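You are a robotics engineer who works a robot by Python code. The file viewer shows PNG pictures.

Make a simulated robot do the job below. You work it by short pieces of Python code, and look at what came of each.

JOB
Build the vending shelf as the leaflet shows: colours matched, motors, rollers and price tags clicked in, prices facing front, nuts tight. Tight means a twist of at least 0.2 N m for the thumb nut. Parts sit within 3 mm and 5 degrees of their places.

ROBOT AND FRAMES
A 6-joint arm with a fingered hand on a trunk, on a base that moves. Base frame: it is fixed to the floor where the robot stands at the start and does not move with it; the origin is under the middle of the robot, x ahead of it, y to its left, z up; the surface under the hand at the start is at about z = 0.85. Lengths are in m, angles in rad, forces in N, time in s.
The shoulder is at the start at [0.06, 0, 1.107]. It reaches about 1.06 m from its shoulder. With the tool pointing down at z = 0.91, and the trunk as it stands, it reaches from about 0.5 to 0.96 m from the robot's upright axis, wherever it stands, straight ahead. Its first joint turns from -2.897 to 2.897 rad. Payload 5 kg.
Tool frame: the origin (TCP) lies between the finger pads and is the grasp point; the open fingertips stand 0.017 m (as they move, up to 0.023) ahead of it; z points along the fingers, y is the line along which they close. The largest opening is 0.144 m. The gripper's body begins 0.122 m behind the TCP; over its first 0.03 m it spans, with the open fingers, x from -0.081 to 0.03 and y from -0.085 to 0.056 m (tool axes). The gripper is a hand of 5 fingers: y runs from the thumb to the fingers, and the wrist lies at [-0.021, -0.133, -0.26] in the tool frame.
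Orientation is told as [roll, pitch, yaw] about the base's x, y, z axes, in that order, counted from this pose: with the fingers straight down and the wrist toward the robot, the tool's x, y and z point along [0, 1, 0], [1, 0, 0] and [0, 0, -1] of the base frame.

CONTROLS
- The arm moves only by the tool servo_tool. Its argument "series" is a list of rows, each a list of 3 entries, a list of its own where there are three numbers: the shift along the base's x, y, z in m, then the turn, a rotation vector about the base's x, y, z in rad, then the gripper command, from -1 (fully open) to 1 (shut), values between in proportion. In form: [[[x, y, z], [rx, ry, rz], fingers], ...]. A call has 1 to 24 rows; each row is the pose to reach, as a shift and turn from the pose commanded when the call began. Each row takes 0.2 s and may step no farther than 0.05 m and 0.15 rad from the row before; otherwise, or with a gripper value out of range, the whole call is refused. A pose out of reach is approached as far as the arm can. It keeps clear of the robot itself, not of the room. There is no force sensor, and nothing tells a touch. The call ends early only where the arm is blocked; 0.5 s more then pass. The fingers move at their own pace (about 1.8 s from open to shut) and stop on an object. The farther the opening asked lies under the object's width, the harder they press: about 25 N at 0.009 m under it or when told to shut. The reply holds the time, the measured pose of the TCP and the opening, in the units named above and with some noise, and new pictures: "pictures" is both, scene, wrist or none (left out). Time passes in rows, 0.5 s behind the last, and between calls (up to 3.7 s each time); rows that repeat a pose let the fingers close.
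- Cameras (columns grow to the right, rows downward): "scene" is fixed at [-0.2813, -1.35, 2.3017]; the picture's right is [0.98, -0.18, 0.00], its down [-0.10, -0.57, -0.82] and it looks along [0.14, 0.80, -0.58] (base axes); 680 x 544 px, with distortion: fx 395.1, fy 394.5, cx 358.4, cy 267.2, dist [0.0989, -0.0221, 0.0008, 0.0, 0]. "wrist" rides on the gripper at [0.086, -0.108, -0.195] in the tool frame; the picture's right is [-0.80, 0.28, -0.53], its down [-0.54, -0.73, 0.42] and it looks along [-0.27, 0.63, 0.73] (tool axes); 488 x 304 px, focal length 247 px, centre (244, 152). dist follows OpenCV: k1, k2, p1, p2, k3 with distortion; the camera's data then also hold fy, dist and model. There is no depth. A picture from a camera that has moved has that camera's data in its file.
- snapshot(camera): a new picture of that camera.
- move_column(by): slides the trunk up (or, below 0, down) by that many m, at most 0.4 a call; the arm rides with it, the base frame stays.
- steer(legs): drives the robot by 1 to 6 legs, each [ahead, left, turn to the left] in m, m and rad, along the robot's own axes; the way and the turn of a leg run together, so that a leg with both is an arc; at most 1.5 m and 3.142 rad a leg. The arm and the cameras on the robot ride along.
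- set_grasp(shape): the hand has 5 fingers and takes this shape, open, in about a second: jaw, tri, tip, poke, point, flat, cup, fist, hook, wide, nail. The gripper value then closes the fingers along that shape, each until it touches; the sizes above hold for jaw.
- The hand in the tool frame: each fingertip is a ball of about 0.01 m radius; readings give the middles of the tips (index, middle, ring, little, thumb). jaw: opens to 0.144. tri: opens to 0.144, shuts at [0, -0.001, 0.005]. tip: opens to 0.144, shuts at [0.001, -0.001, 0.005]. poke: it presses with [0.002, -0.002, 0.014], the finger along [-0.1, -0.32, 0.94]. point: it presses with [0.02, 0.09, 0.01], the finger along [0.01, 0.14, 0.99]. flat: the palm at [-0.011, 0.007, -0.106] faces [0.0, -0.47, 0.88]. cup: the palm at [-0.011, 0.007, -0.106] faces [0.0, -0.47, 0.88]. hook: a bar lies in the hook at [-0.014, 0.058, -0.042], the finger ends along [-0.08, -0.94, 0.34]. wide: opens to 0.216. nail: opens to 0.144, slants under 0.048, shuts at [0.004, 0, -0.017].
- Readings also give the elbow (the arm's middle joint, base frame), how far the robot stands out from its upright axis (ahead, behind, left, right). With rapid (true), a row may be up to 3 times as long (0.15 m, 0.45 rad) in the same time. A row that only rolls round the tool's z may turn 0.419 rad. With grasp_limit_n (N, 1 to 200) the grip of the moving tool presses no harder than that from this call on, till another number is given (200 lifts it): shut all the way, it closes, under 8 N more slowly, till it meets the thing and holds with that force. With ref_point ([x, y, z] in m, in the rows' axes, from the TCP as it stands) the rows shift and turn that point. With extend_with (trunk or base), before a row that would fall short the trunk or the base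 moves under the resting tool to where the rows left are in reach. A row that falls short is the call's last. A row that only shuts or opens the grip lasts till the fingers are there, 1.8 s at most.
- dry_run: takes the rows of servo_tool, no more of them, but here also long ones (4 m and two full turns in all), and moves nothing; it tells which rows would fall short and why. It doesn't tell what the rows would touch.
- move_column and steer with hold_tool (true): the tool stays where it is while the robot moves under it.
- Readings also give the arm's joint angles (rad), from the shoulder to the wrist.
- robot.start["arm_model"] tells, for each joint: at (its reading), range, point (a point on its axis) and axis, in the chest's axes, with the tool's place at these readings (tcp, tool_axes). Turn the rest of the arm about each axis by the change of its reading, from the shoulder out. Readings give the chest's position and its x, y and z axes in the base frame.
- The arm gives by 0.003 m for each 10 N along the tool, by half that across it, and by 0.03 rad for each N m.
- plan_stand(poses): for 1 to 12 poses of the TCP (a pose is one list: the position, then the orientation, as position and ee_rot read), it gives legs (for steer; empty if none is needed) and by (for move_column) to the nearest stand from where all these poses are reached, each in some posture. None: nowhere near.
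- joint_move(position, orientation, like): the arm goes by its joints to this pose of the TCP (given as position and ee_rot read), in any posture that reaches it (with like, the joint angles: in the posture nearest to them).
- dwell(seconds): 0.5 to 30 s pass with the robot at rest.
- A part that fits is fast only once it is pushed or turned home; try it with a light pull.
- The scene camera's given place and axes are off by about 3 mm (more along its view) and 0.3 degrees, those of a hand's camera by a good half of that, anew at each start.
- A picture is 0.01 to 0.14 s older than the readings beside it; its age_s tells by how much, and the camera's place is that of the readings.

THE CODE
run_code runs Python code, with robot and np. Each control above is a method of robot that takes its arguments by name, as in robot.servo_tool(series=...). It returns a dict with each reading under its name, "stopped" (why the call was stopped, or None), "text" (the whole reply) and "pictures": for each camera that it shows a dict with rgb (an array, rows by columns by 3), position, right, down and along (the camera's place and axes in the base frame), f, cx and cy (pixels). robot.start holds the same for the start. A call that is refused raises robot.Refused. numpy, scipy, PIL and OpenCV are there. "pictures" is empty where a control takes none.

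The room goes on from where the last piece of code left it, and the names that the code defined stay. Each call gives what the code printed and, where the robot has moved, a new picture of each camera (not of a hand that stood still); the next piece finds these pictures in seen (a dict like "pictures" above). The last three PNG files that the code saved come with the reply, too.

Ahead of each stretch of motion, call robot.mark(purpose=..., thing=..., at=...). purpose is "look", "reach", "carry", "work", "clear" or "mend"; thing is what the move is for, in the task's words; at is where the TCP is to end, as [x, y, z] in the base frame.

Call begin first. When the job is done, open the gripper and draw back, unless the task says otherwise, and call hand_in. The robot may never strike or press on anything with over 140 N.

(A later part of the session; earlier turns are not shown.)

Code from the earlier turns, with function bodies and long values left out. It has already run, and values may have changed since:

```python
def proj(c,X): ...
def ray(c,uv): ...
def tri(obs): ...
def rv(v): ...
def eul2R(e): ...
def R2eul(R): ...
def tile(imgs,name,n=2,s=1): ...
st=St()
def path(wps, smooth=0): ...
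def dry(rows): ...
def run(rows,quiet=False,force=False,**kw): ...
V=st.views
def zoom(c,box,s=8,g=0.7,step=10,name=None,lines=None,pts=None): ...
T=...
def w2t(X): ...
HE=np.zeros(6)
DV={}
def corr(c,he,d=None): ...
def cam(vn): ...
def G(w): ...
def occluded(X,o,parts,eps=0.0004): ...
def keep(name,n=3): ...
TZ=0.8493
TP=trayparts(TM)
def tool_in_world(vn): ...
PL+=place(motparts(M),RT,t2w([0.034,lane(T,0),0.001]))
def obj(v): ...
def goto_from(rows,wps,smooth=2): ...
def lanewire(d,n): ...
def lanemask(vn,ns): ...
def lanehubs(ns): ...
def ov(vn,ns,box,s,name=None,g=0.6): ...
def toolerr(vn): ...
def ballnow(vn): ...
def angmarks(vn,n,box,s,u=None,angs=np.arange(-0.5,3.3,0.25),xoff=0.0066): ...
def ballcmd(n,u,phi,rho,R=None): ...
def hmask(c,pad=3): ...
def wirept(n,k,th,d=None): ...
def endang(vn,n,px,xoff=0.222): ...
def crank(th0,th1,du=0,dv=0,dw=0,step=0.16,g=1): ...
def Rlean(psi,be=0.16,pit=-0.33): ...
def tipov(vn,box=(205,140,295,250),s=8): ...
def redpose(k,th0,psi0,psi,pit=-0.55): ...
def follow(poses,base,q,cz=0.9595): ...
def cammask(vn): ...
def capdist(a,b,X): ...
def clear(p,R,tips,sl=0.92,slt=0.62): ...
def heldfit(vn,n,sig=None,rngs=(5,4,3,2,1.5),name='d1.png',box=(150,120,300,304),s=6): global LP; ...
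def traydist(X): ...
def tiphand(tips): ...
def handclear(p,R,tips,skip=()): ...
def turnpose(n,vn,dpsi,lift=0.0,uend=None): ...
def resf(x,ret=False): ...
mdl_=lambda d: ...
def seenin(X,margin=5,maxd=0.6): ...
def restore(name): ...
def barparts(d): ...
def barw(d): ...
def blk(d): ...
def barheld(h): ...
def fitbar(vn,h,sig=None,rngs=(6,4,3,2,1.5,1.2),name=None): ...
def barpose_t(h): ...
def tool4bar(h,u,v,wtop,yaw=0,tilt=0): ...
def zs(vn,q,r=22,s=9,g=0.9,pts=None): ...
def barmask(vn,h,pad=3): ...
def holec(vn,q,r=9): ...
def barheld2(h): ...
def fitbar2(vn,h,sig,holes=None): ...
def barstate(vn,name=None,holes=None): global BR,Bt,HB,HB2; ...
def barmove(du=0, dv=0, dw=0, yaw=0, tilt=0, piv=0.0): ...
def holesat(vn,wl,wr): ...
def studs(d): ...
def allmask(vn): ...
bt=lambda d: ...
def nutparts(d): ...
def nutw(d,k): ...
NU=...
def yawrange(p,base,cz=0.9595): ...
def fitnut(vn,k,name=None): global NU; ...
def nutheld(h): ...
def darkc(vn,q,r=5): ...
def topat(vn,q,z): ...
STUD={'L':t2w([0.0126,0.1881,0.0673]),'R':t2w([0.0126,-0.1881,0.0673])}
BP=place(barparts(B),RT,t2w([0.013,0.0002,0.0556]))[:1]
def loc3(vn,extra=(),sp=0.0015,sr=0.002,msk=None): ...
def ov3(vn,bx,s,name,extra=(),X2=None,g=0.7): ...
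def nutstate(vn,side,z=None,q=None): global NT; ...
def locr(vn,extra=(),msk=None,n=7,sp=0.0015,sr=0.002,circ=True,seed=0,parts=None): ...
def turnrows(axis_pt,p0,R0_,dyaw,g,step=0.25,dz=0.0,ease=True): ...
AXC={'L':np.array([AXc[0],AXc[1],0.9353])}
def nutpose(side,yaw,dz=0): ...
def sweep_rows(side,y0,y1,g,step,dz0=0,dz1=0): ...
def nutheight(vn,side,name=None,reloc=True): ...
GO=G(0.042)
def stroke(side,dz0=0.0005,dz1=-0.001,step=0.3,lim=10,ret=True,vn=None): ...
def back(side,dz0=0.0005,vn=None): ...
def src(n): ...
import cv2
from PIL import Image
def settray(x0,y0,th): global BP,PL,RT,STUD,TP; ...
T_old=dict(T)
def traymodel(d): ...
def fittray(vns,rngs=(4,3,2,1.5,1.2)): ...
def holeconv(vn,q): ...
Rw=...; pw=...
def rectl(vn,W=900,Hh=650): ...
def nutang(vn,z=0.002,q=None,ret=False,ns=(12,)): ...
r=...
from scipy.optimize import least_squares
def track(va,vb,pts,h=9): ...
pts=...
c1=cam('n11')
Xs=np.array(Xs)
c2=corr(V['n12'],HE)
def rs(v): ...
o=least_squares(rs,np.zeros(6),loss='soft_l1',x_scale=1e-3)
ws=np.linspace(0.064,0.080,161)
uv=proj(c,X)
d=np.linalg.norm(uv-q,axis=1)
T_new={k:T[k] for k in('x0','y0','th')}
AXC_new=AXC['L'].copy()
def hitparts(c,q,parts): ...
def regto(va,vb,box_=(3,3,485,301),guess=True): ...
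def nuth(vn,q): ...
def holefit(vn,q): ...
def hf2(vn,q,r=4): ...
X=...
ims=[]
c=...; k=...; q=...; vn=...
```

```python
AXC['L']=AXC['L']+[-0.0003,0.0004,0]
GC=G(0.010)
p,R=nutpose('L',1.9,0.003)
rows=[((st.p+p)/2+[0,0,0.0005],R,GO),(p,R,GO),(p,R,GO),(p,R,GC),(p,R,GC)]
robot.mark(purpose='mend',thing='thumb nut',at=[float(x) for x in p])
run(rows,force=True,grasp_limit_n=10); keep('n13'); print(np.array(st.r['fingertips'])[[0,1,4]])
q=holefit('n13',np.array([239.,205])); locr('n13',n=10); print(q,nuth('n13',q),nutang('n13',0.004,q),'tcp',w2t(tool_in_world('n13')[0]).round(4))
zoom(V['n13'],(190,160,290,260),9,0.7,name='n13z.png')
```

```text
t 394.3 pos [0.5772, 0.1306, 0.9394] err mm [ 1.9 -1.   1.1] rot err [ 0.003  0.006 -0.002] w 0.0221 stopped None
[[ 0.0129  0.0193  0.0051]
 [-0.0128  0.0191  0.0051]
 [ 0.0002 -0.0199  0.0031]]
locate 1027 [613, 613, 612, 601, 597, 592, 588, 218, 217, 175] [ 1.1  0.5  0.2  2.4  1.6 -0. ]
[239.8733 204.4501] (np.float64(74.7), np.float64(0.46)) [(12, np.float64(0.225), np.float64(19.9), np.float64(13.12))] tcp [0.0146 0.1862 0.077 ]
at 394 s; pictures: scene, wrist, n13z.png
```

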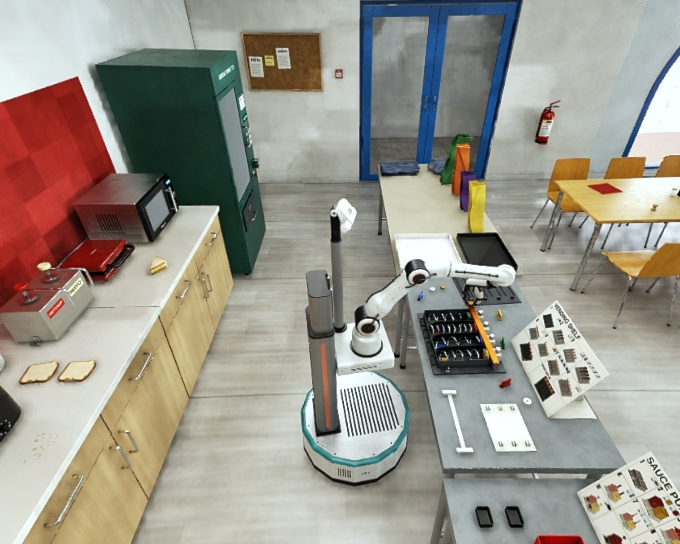

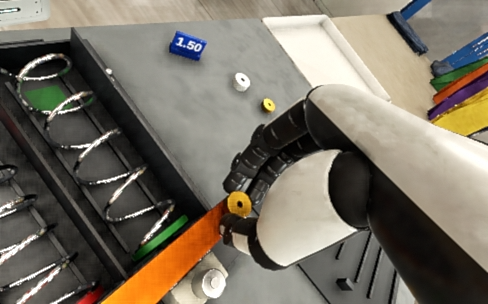

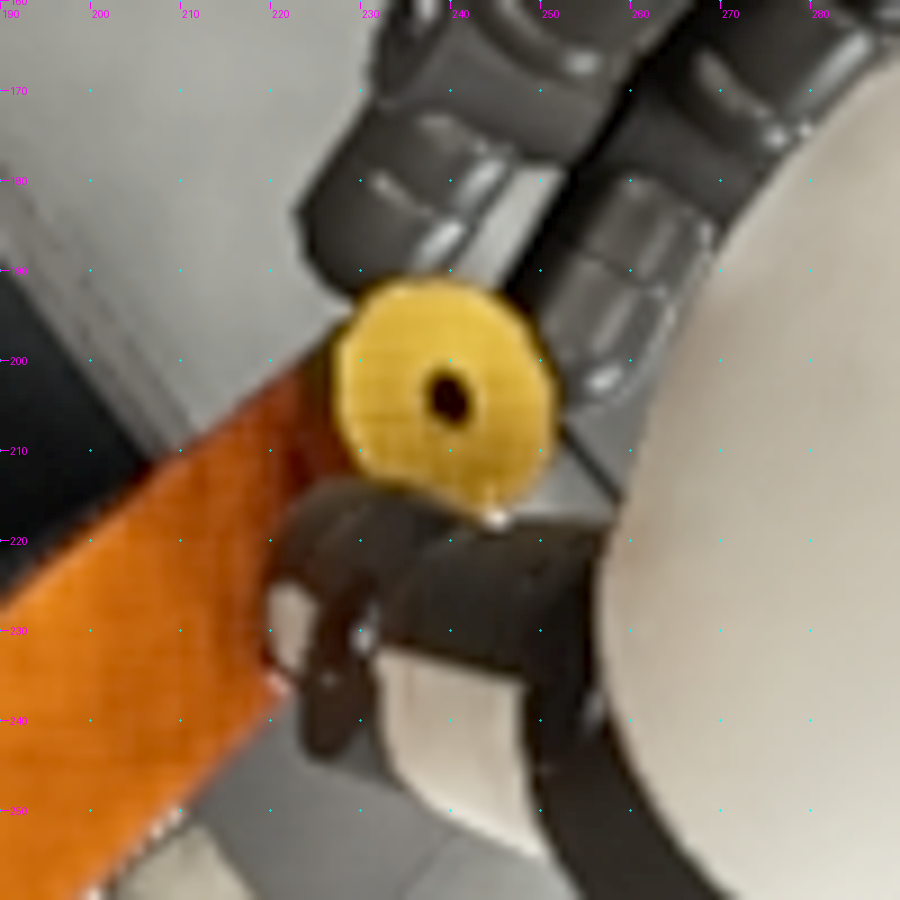

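```python
rows=[nutpose('L',y,0.003)+(GC,) for y in (1.77,1.638)]
robot.mark(purpose='work',thing='thumb nut',at=[float(x) for x in rows[-1][0]])
run(rows,force=True); keep('n14'); print(np.array(st.r['fingertips'])[[0,1,4]])
q=holefit('n14',np.array([239.,205])); locr('n14',n=10); print(q,nuth('n14',q),nutang('n14',0.003,q),'tcp',w2t(tool_in_world('n14')[0]).round(4))
tile([zoom(V[v],(215,180,265,230),16,0.8) for v in('n13','n14')],'n14z.png',2)
```

```text
t 395.2 pos [0.5761, 0.1309, 0.9378] err mm [ 1.2 -0.5 -0.5] rot err [-0.     0.003 -0.004] w 0.0192 stopped None
[[ 0.0132  0.0186  0.0044]
 [-0.0128  0.0191  0.0051]
 [-0.0011 -0.0191  0.0027]]
locate 884 [567, 567, 567, 566, 566, 566, 566, 561, 561, 551] [ 0.6 -0.1 -0.9  1.2  0.9 -0.4]
[240.0967 204.2016] (np.float64(74.6), np.float64(0.32)) [(12, np.float64(0.265), np.float64(17.4), np.float64(13.0))] tcp [0.0138 0.1853 0.0772]
at 395 s; pictures: scene, wrist, n14z.png
```

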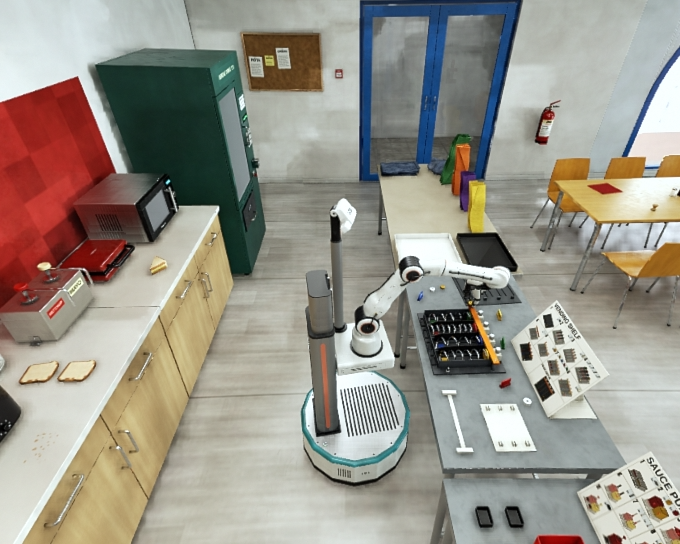

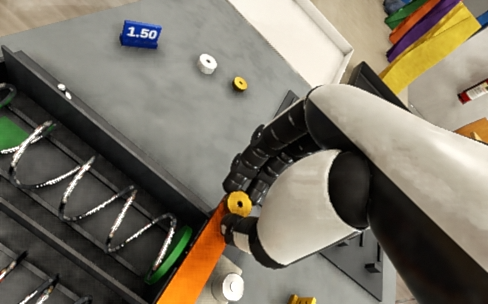

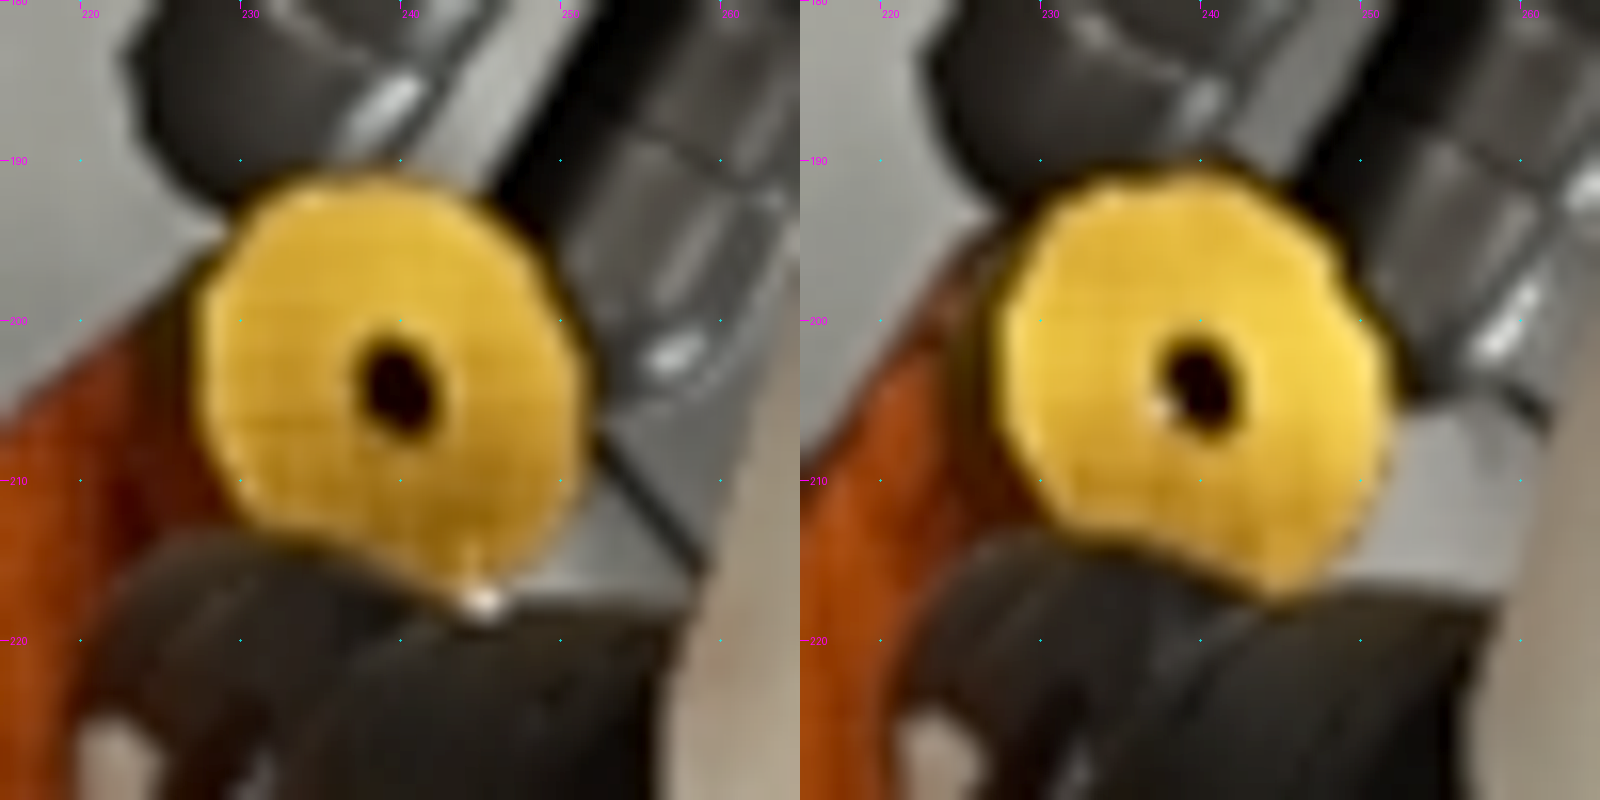

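```python
def nutcheck(vn,z=0.003):
    keep(vn); q=holefit(vn,np.array([239.5,204.5])); locr(vn,n=8); print(vn,'hole',q.round(1),'w',nuth(vn,q),'phase',nutang(vn,z,q)[0][1:3],'tcp',(w2t(tool_in_world(vn)[0])*1000).round(1),(np.array(st.r['fingertips'])[[0,1,4]]*1000).round(0).tolist()); return q
rows=sweep_rows('L',1.638,-0.25,GC,0.25,0.003,0.003)
run(rows,force=True); q=nutcheck('n15')
if np.linalg.norm(q-[240,204.3])<2:
    run(sweep_rows('L',-0.25,-2.2,GC,0.25,0.003,0.0028),force=True); nutcheck('n16')
tile([zoom(V[v],(200,170,280,250),10,0.8) for v in('n15','n16') if v in V],'n16z.png',2)
```

```text
t 397.6 pos [0.5736, 0.1341, 0.9383] err mm [ 1.   0.8 -0. ] rot err [ 0.001 -0.002 -0.004] w 0.0183 stopped None
locate 475 [261, 261, 261, 261, 260, 260, 228, 225] [-0.6 -0.6 -0.2  1.1 -0.3 -0.9]
n15 hole [238.9 203.4] w (np.float64(73.55), np.float64(0.56)) phase (np.float64(0.323), np.float64(23.2)) tcp [  8.8 186.6  76.8] [[13.0, 19.0, 4.0], [-12.0, 18.0, 5.0], [1.0, -20.0, 4.0]]
t 400.0 pos [0.5769, 0.1348, 0.9387] err mm [ 1.6 -0.   0.6] rot err [-0.003  0.004  0.002] w 0.0185 stopped None
locate 1050 [447, 445, 444, 444, 443, 443, 439, 303] [-0.3  2.1 -0.3 -2.6  2.3 -2.2]
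n16 hole [239.  204.4] w (np.float64(73.1), np.float64(0.13)) phase (np.float64(0.162), np.float64(19.6)) tcp [ 13.1 191.   76.9] [[13.0, 19.0, 4.0], [-12.0, 19.0, 5.0], [0.0, -20.0, 5.0]]
at 400 s; pictures: scene, wrist, n16z.png
```

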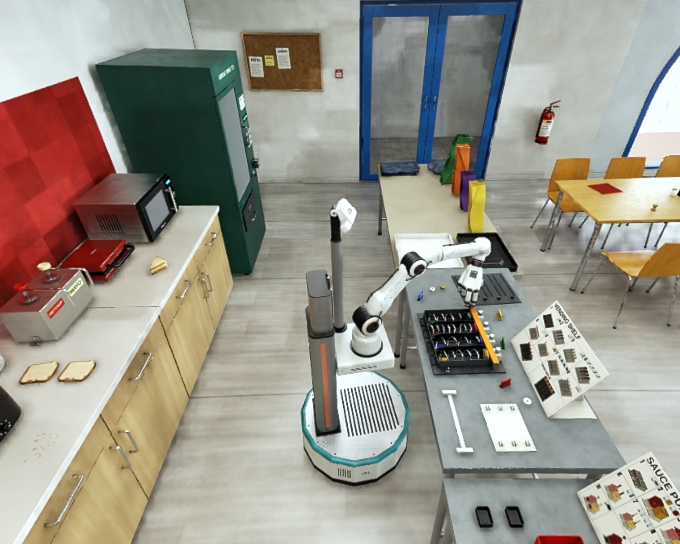

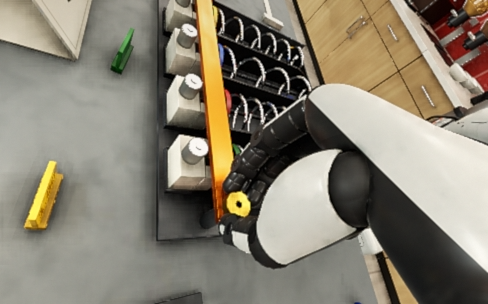

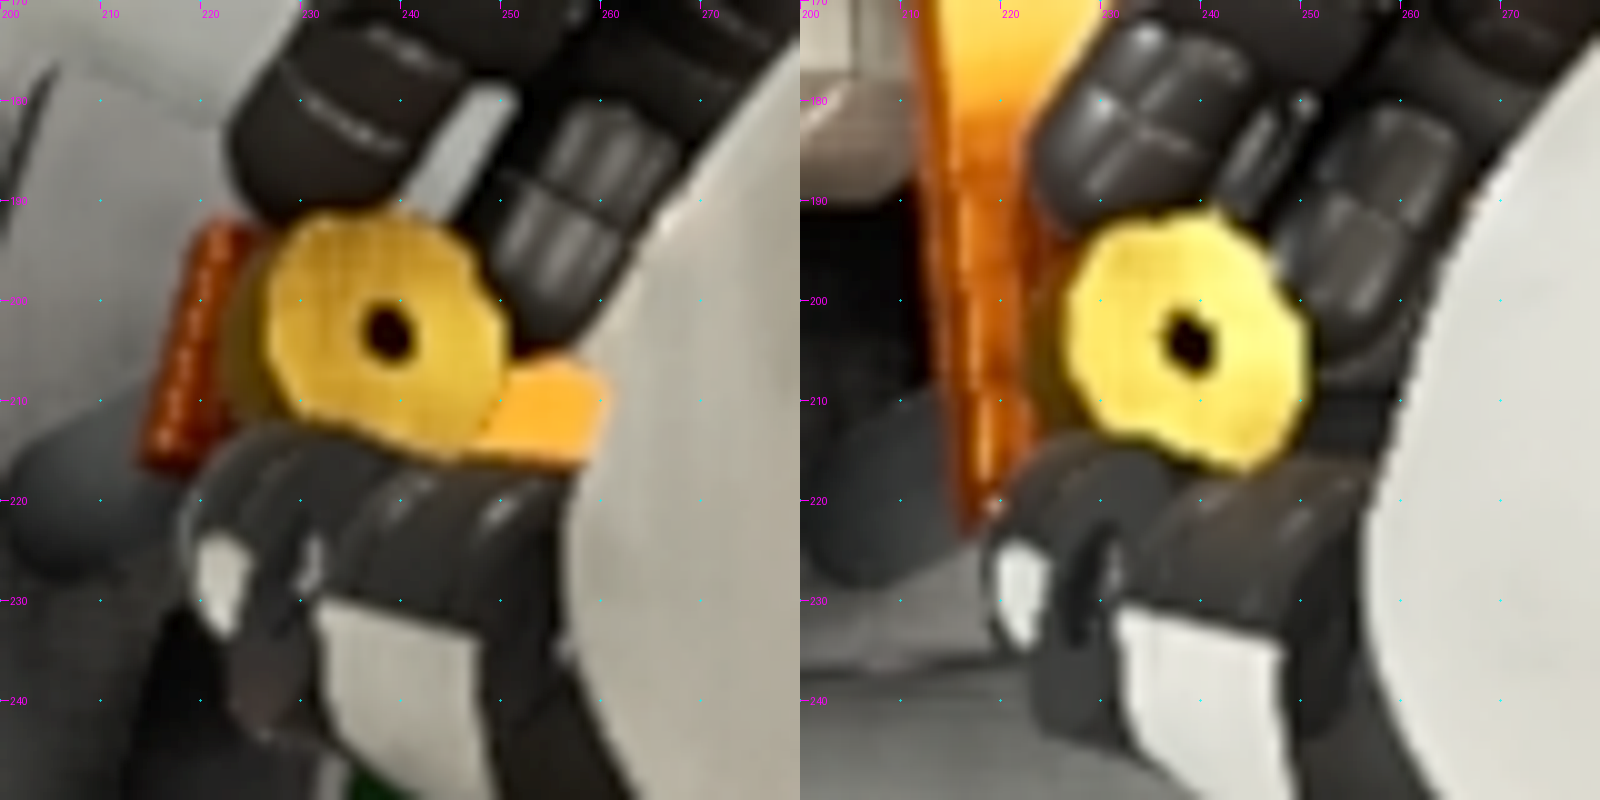

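```python
def stroke2(side,ya,yb,dz0,dz1,dzr=None,step=0.28,lim=10):
    y0=R2eul(st.R)[2]; dzr=dz0 if dzr is None else dzr
    rows=[(st.p,st.R,GO)]+sweep_rows(side,y0,ya,GO,0.36,dzr,dz0)
    robot.mark(purpose='work',thing='thumb nut',at=[float(x) for x in nutpose(side,yb,dz1)[0]])
    run(rows,force=True,grasp_limit_n=lim)
    p,R=nutpose(side,ya,dz0)
    run([(p,R,GC)]*2+sweep_rows(side,ya,yb,GC,step,dz0,dz1),force=True)
stroke2('L',1.9,-2.2,0.003,0.0022)
nutcheck('n17',0.004)
zoom(V['n17'],(200,170,280,250),10,0.8,name='n17z.png')
```

```text
t 404.9 pos [0.5774, 0.1295, 0.9399] err mm [ 2.1 -2.1  1.6] rot err [ 0.005 -0.011 -0.003] w 0.0439 stopped None
t 410.1 pos [0.5775, 0.1341, 0.9391] err mm [ 2.2 -0.7  1.6] rot err [-0.002  0.002 -0.003] w 0.0199 stopped None
locate 1056 [456, 456, 455, 455, 455, 453, 450, 349] [ 0.5  0.5 -0.8 -2.9  3.4 -2.8]
n17 hole [238.3 204.9] w (np.float64(72.65), np.float64(0.25)) phase (np.float64(0.267), np.float64(4.0)) tcp [ 12.8 190.9  77.3] [[13.0, 18.0, 5.0], [-12.0, 18.0, 5.0], [-0.0, -20.0, 4.0]]
at 410 s; pictures: scene, wrist, n17z.png
```

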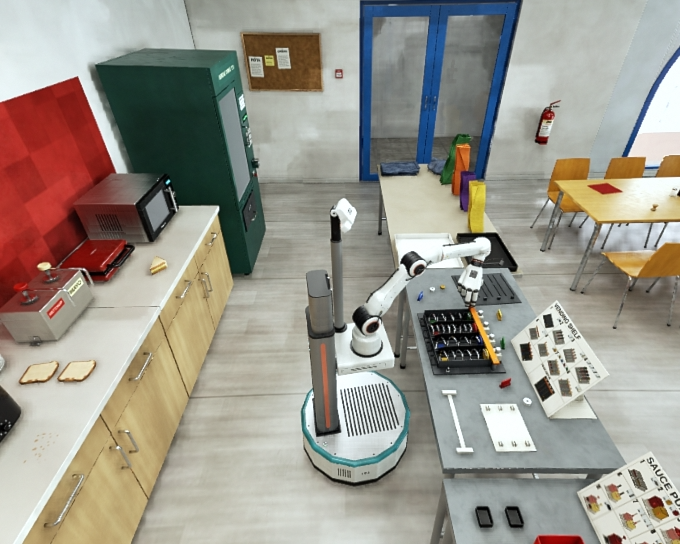

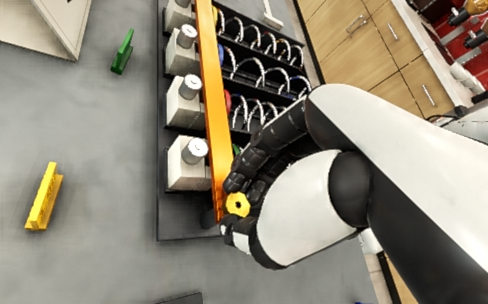

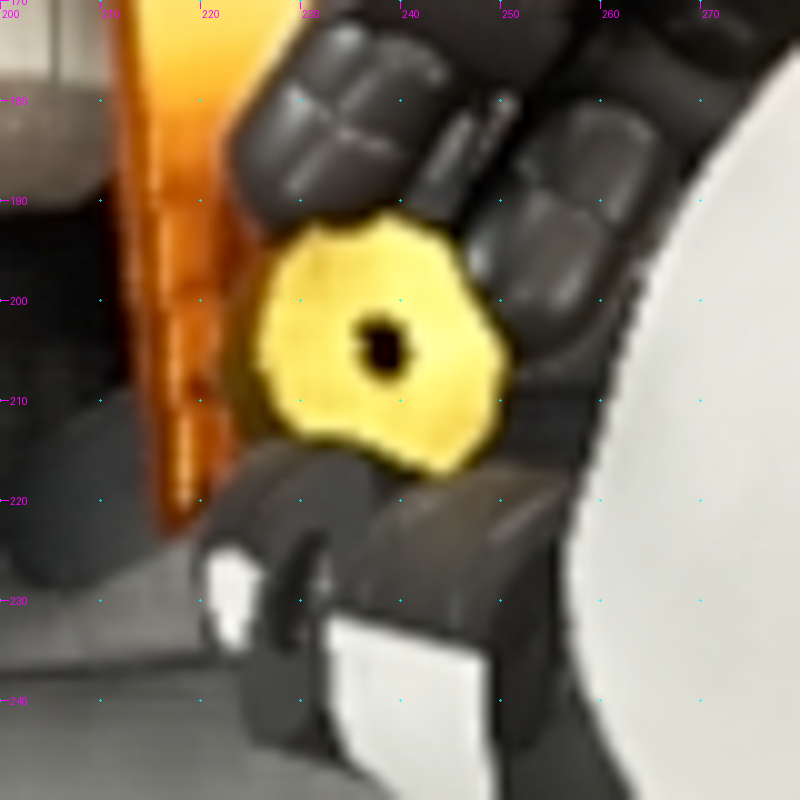

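```python
pk=[k for k,c in V.items() if 'tips' in c and np.array(c['tips'])[4,2]<-0.03]
print(pk)
for k in pk[:6]: print(k,V[k]['tips'])
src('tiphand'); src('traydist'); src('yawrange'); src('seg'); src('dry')
if pk: zoom(V[pk[0]],(150,80,400,304),5,0.7,name='poke.png',pts=None)
print(st.r['joint_angles'] if 'joint_angles' in st.r else st.r.keys())
```

```text
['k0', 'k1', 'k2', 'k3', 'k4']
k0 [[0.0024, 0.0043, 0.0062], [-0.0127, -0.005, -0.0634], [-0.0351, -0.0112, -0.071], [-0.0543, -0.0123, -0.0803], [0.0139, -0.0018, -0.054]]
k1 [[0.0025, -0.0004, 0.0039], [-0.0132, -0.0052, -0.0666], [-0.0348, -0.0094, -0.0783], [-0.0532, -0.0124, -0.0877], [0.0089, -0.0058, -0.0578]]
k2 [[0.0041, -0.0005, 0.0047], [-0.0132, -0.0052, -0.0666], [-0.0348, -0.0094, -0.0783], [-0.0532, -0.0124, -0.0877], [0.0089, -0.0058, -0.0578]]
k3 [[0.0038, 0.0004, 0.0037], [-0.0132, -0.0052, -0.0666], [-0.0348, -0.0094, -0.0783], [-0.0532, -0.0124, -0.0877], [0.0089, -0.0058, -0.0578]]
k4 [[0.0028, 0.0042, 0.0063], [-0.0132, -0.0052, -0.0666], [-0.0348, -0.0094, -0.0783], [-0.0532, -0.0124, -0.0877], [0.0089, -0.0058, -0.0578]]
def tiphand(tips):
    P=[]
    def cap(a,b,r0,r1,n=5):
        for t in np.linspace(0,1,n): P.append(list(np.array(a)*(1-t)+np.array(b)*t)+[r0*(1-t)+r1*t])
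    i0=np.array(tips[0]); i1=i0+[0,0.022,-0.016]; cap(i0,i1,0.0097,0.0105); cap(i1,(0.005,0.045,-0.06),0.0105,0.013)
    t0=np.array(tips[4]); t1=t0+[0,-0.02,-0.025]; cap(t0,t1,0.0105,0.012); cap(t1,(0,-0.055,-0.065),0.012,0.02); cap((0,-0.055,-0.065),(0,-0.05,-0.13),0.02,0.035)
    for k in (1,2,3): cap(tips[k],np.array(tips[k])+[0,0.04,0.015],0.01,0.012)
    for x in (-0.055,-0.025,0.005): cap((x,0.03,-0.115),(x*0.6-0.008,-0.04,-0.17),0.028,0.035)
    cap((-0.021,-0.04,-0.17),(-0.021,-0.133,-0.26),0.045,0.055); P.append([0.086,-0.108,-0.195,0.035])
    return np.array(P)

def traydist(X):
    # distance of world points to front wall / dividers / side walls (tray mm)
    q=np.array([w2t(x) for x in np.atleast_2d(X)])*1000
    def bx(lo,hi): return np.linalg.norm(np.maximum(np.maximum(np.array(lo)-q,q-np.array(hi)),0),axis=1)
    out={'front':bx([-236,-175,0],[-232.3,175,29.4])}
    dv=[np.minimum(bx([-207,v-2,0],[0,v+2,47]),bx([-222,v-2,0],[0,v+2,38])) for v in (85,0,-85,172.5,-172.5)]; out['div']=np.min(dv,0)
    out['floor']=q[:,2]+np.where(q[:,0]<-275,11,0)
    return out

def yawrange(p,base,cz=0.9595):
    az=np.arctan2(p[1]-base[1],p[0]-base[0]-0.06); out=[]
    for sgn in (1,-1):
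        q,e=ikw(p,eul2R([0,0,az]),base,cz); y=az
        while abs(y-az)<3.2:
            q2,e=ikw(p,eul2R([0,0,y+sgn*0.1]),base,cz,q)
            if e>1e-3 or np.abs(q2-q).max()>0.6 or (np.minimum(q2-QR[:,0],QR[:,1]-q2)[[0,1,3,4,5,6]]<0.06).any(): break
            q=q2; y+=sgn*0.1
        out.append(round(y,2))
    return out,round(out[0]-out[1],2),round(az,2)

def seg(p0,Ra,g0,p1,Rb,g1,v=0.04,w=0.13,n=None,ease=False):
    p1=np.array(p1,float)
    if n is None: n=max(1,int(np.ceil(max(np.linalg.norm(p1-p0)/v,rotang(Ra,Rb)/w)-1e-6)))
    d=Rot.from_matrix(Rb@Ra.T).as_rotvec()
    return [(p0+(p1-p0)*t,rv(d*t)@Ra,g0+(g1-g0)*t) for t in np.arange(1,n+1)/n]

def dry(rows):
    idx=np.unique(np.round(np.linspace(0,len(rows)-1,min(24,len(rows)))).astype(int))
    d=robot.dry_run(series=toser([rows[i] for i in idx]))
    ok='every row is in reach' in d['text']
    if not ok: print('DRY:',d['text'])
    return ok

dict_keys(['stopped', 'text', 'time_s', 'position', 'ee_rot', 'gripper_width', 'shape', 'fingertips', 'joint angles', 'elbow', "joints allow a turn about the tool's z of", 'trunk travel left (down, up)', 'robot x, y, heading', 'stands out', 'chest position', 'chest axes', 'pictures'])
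at 410 s; pictures: poke.png
```

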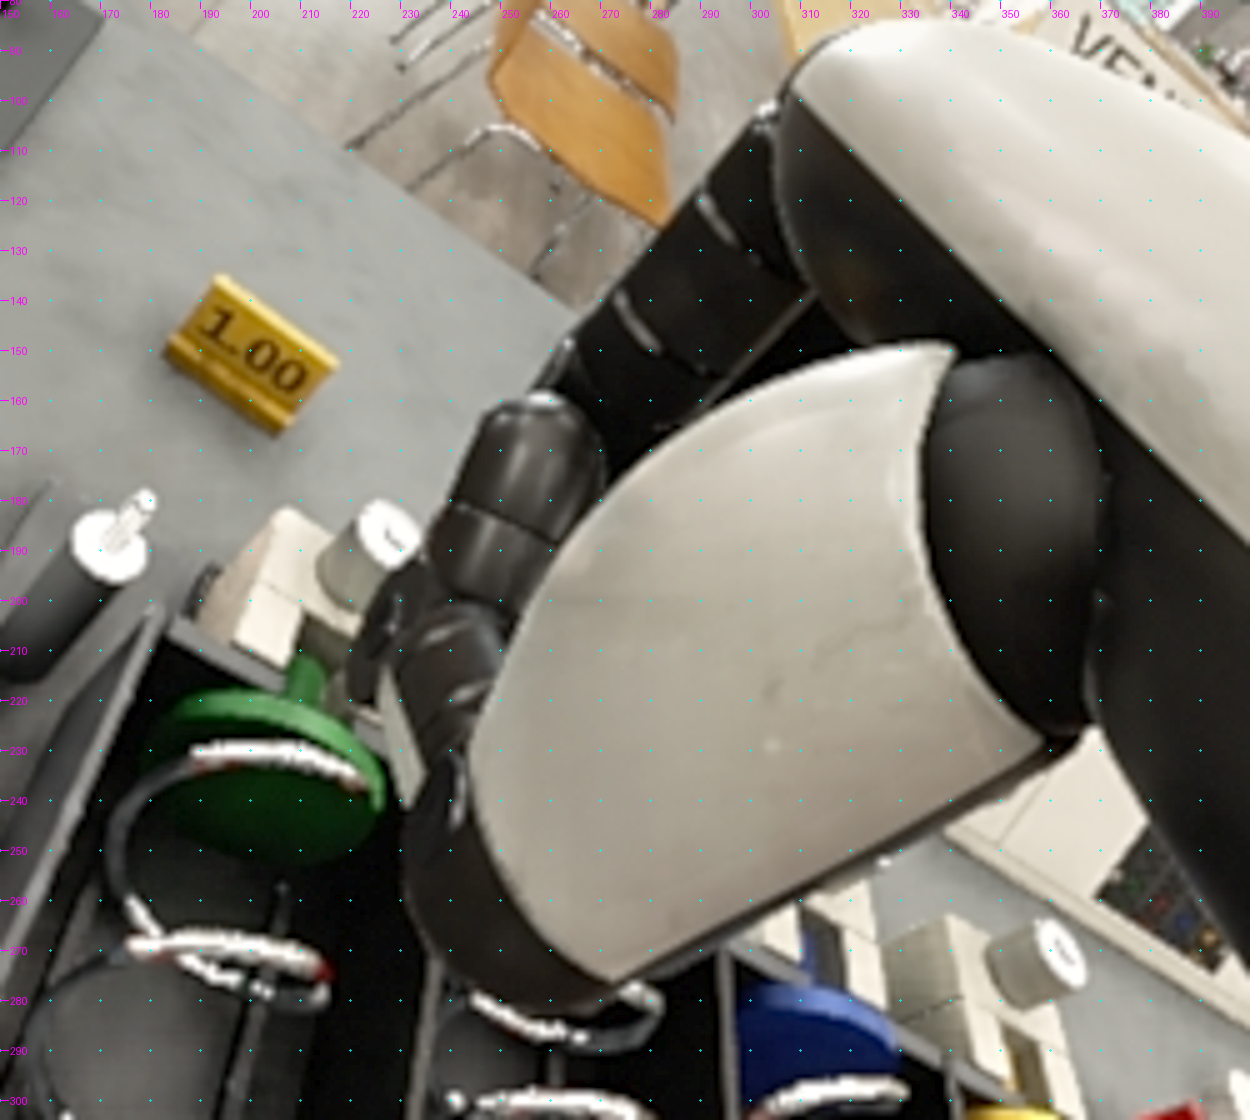

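```python
PD=np.array([-0.1,-0.32,0.94]); PD/=np.linalg.norm(PD); _ax=np.cross(PD,[0,0,1]); RTILT=rv(_ax/np.linalg.norm(_ax)*np.arccos(PD[2]))
PB=np.array([0.0026,0.0042,0.0062]); OFFP=np.zeros(3)
def pokeR(yaw): return eul2R([0,0,yaw])@RTILT
def pokepose(side,R,r,a,w):
    b=np.array([STUD[side][0]+r*np.cos(a),STUD[side][1]+r*np.sin(a),T['z0']+w]); return b-R@PB-OFFP
Rp=pokeR(0.2); print(Rp@PD)
a0=np.radians(-95); ph=pokepose('L',Rp,0.032,a0,0.122)
p,R=st.p,st.R
rows=[(p,R,GO),(p+[0,0,0.012],R,GO)]
rows+=[(p+[0,0,0.012+0.02*t],eul2R([0,0,-2.2+1.3*t]),GO) for t in (0.2,0.47,0.73,1.0)]
rows+=goto_from(rows,[(ph,Rp,GO,0.04,0.145)],0)
print(len(rows),dry(rows[6:]))
robot.mark(purpose='reach',thing='thumb nut',at=[float(x) for x in ph])
run(rows,force=True)
r=robot.set_grasp(shape='poke'); st.r=r; st.g=-1; print(r['fingertips'])
keep('q1'); locr('q1',n=10,circ=False); pw,Rw=tool_in_world('q1'); print('true-cmd',((pw-st.p)*1000).round(1),'ball',(w2t(pw+Rw@np.array(r['fingertips'][0]))*1000).round(1))
ov3('q1',(100,100,330,304),4,'q1ov.png')
```

```text
[-0. -0. -1.]
14 True
Traceback (most recent call last):
  File "code276", line 14, in <module>
    run(rows,force=True)
    ~~~^^^^^^^^^^^^^^^^^
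  File "code12", line 26, in run
    r=robot.servo_tool(series=toser(part),**kw)
Refused: row 3 steps farther than a row can; nothing moved
at 410 s; pictures: scene, wrist
```

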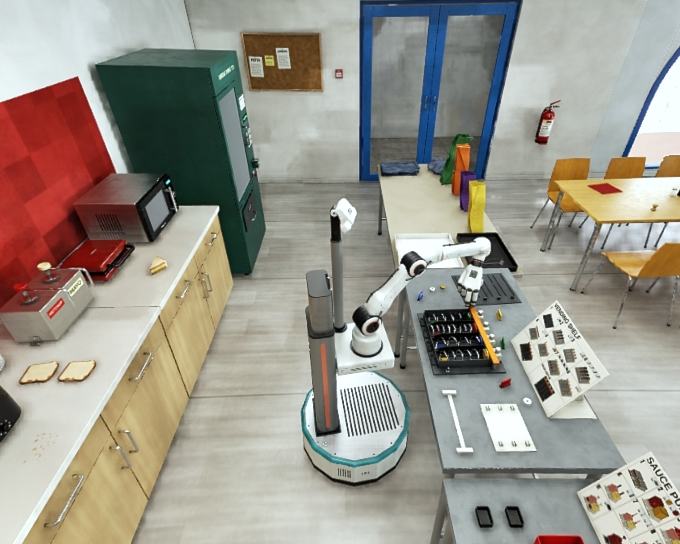

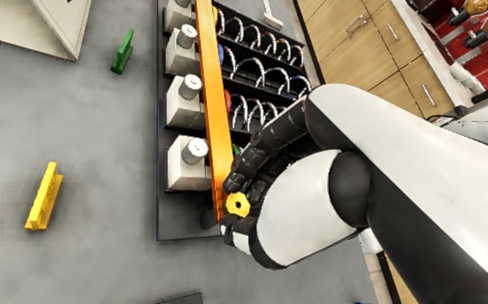

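```python
p,R=st.p,st.R
rows=[(p,R,GO),(p+[0,0,0.012],R,GO)]
rows+=goto_from(rows,[(p+[0,0,0.035],eul2R([0,0,-1.5]),GO,0.04,0.145),(ph,Rp,GO,0.04,0.145)],0)
print(len(rows))
robot.mark(purpose='reach',thing='thumb nut',at=[float(x) for x in ph])
run(rows)
r=robot.set_grasp(shape='poke'); st.r=r; st.g=-1; print(r['fingertips'])
keep('q1'); locr('q1',n=10,circ=False); pw,Rw=tool_in_world('q1'); print('true-cmd',((pw-st.p)*1000).round(1),'ball',(w2t(pw+Rw@np.array(r['fingertips'][0]))*1000).round(1))
ov3('q1',(100,100,330,304),4,'q1ov.png')
```

```text
19
t 415.9 pos [0.5687, 0.0989, 0.9868] err mm [ 1.2 -0.4  0.2] rot err [-0.002 -0.002 -0.003] w 0.0426 stopped None
[[0.0028, 0.0062, 0.0058], [-0.013, -0.0054, -0.0649], [-0.0365, -0.0099, -0.0712], [-0.0537, -0.0123, -0.0776], [0.0161, -0.001, -0.0549]]
locate 404 [227, 227, 227, 226, 226, 226, 225, 178, 175, 173] [-1.1  0.2 -1.1 -0.9  0.4 -1.2]
true-cmd [-1.   0.5 -2.4] ball [ 14.1 157.1 120.6]
at 418 s; pictures: scene, wrist, q1ov.png
```

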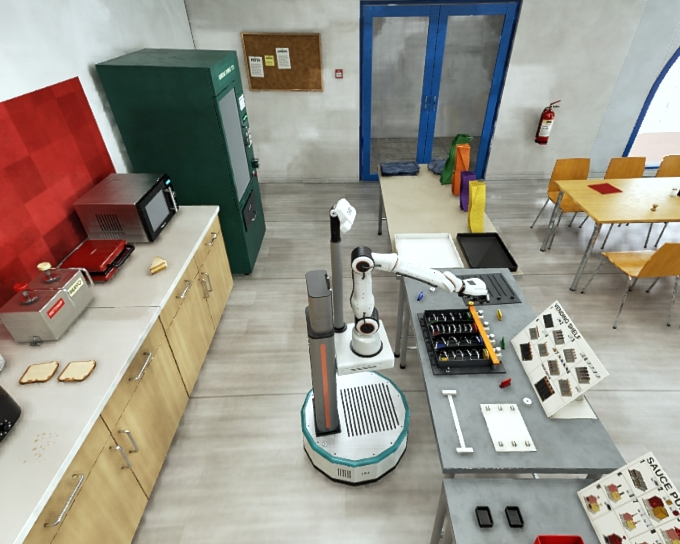

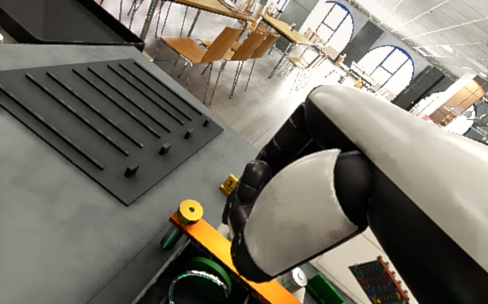

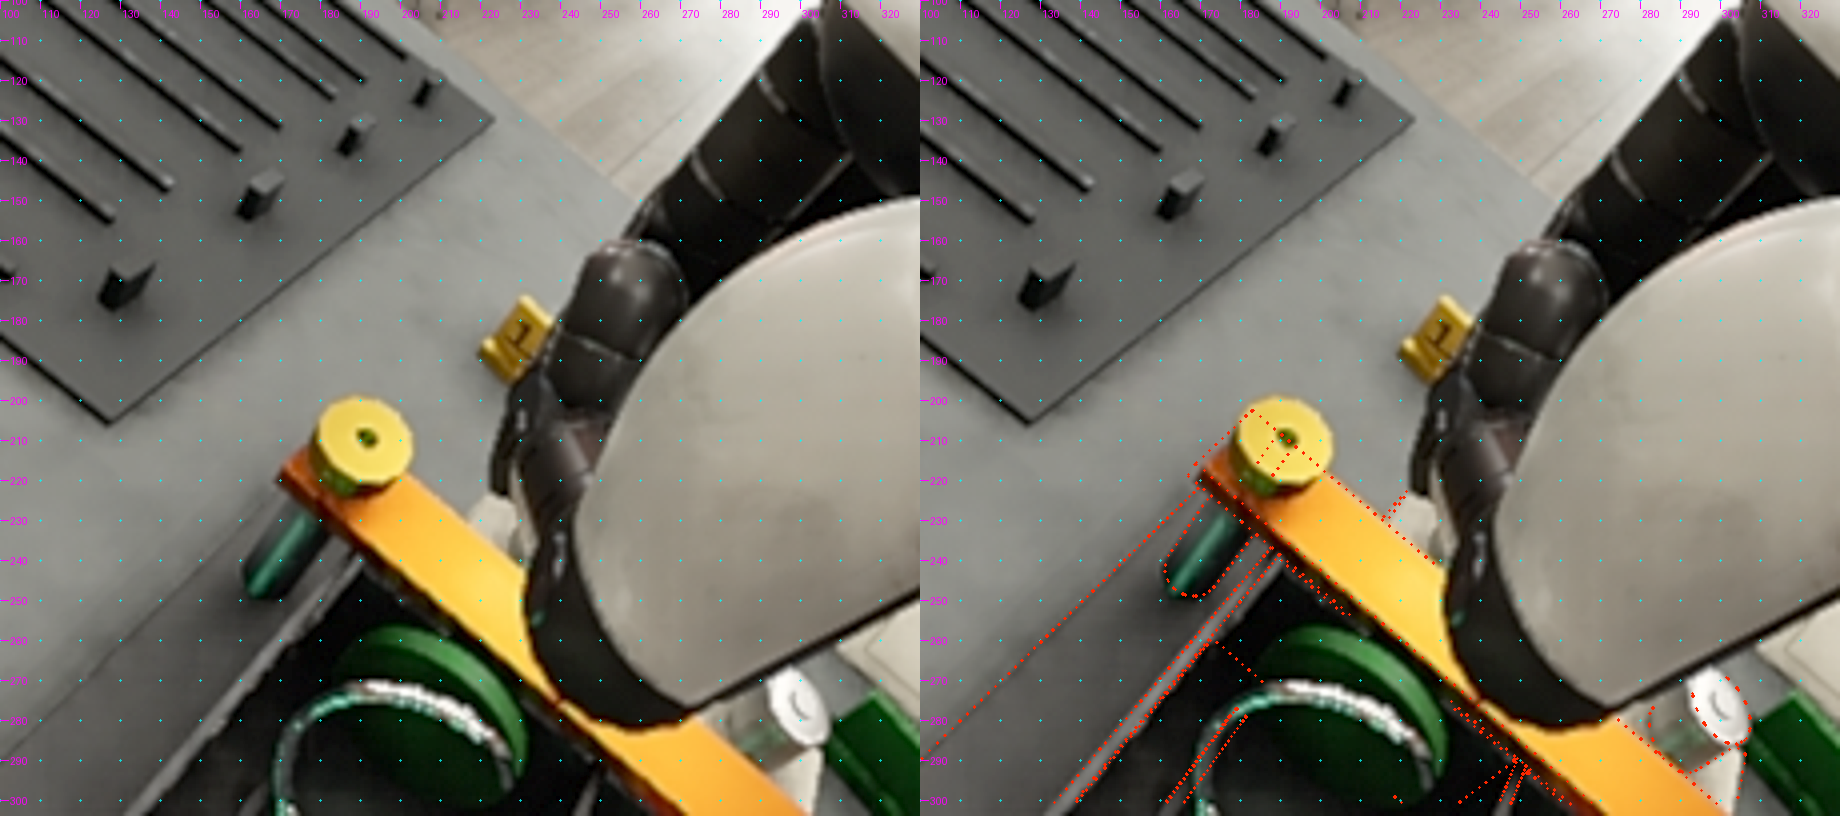

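```python
PB=np.array([0.0027,0.0051,0.0061]); OFFP=np.array([-0.0005,0.0005,-0.0016])
def nutH(vn,side):
    c=cam(vn); ws=np.linspace(0.064,0.080,321); X=np.array([STUD[side]+[0,0,w-0.0673] for w in ws]); uv=proj(c,X)
    q=hf2(vn,uv[150],4); q=holefit(vn,q); d=np.linalg.norm(uv-q,axis=1); k=d.argmin(); return q.round(2),round(ws[k]*1000,2),round(d[k],2)
print(nutH('q1','L'))
p1=pokepose('L',Rp,0.030,a0,0.0690)
run(path([(p1+[0,0,0.006],Rp,-1,0.025),(p1,Rp,-1)]))
keep('q2'); locr('q2',n=10,circ=False); pw,Rw=tool_in_world('q2'); print(st.r['fingertips'][0],'true-cmd',((pw-st.p)*1000).round(1),'ball',(w2t(pw+Rw@PB)*1000).round(1),nutH('q2','L'))
ov3('q2',(150,150,290,290),6,'q2ov.png')
```

```text
(array([191.84, 209.56]), np.float64(71.5), np.float64(0.02))
t 418.6 pos [0.5684, 0.1002, 0.9355] err mm [ 1.  -0.4  0.7] rot err [-0.002  0.002 -0.003] w 0.0 stopped None
locate 486 [228, 228, 228, 227, 205, 201, 198, 198, 197, 197] [-1.5  0.8 -1.9 -1.   0.1 -1.3]
[0.0026, 0.001, 0.0051] true-cmd [-0.5  0.7 -1.8] ball [ 13.4 158.3  68.8] (array([214.59, 180.91]), np.float64(71.8), np.float64(0.12))
at 419 s; pictures: scene, wrist, q2ov.png
```

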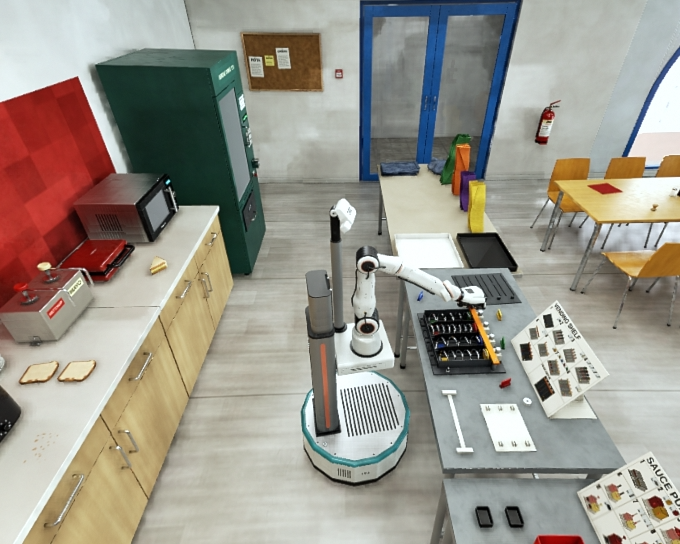

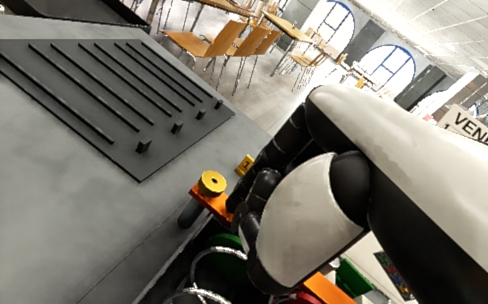

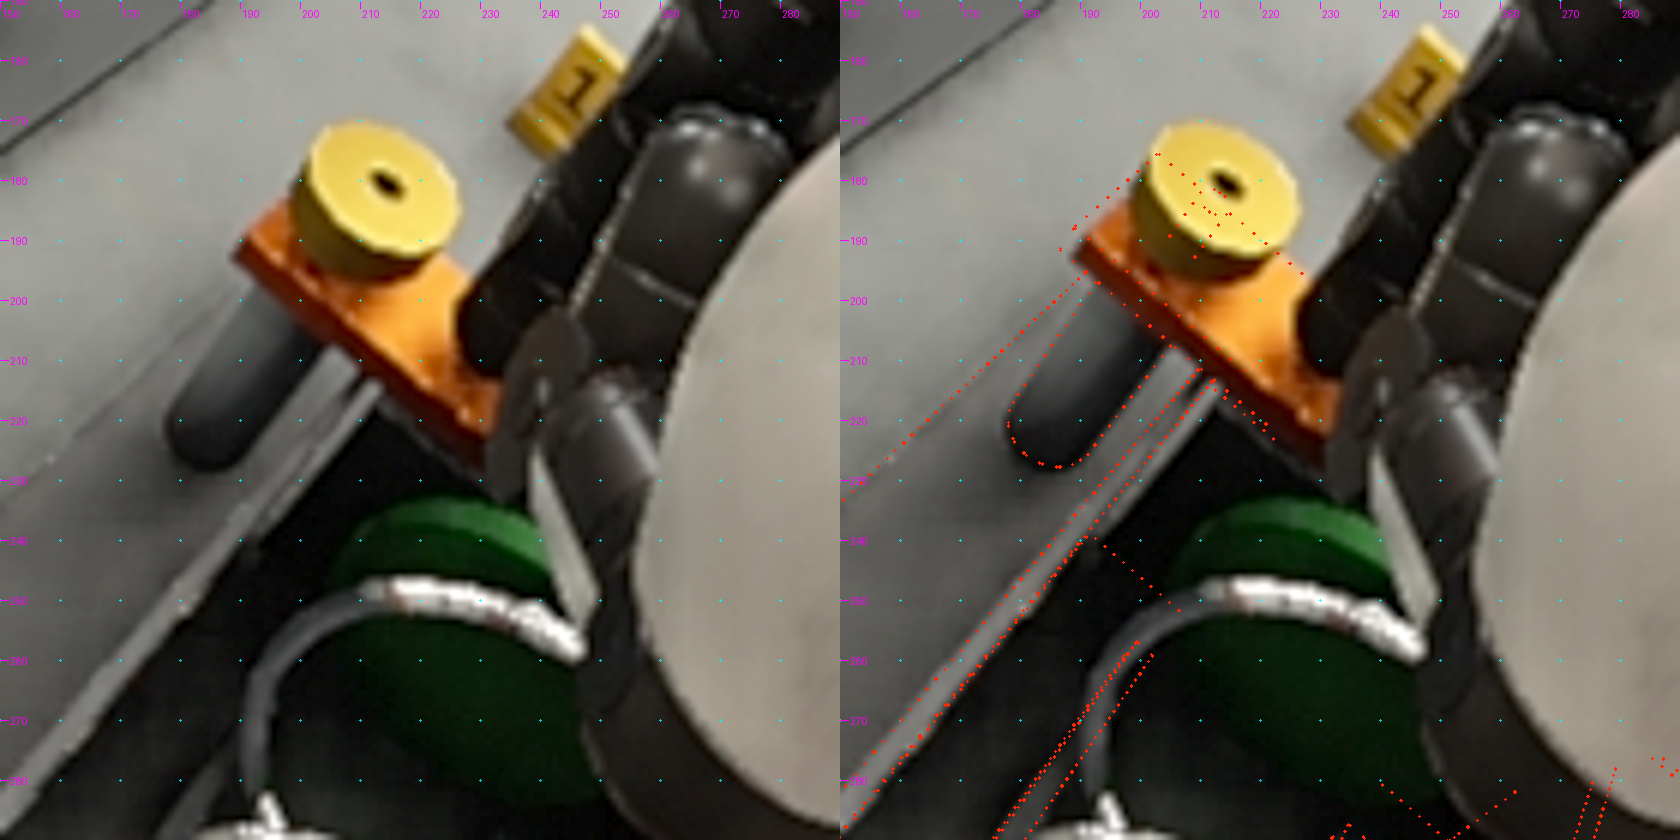

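```python
PB=np.array([0.003,0.0003,0.0045])
def orbit(side,R,a_start,nrev,r=0.0198,w0=0.069,w1=0.0685,rin=None,rout=None,per=12):
    n=int(round(nrev*per)); rows=[]
    for i in range(1,n+1):
        rr=r
        if rin is not None and i==1: rr=(r+rin)/2
        if rout is not None and i==n: rr=rout
        rows.append((pokepose(side,R,rr,a_start-2*np.pi*i/per,w0+(w1-w0)*i/n),R,-1))
    return rows
rows=orbit('L',Rp,a0,2,rin=0.026)
robot.mark(purpose='work',thing='thumb nut',at=[float(x) for x in rows[-1][0]])
run(rows)
keep('q3'); locr('q3',n=10,circ=False); pw,Rw=tool_in_world('q3'); print(st.r['fingertips'][0],'true-cmd',((pw-st.p)*1000).round(1),'ball',(w2t(pw+Rw@np.array(st.r['fingertips'][0]))*1000).round(1),nutH('q3','L'))
ov3('q3',(150,150,290,290),6,'q3ov.png')
```

```text
t 423.8 pos [0.5752, 0.108, 0.9353] err mm [ 1.9 -3.5  1. ] rot err [-0.002 -0.004 -0.001] w 0.0 stopped None
locate 457 [206, 205, 205, 204, 204, 204, 186, 184, 119, 116] [-0.6 -1.  -1.6 -0.2 -0.4 -0.9]
[0.0022, 0.0048, 0.0058] true-cmd [ 0.4 -1.5 -1.6] ball [ 19.  167.2  68.7] (array([219.23, 190.68]), np.float64(70.9), np.float64(0.27))
at 424 s; pictures: scene, wrist, q3ov.png
```

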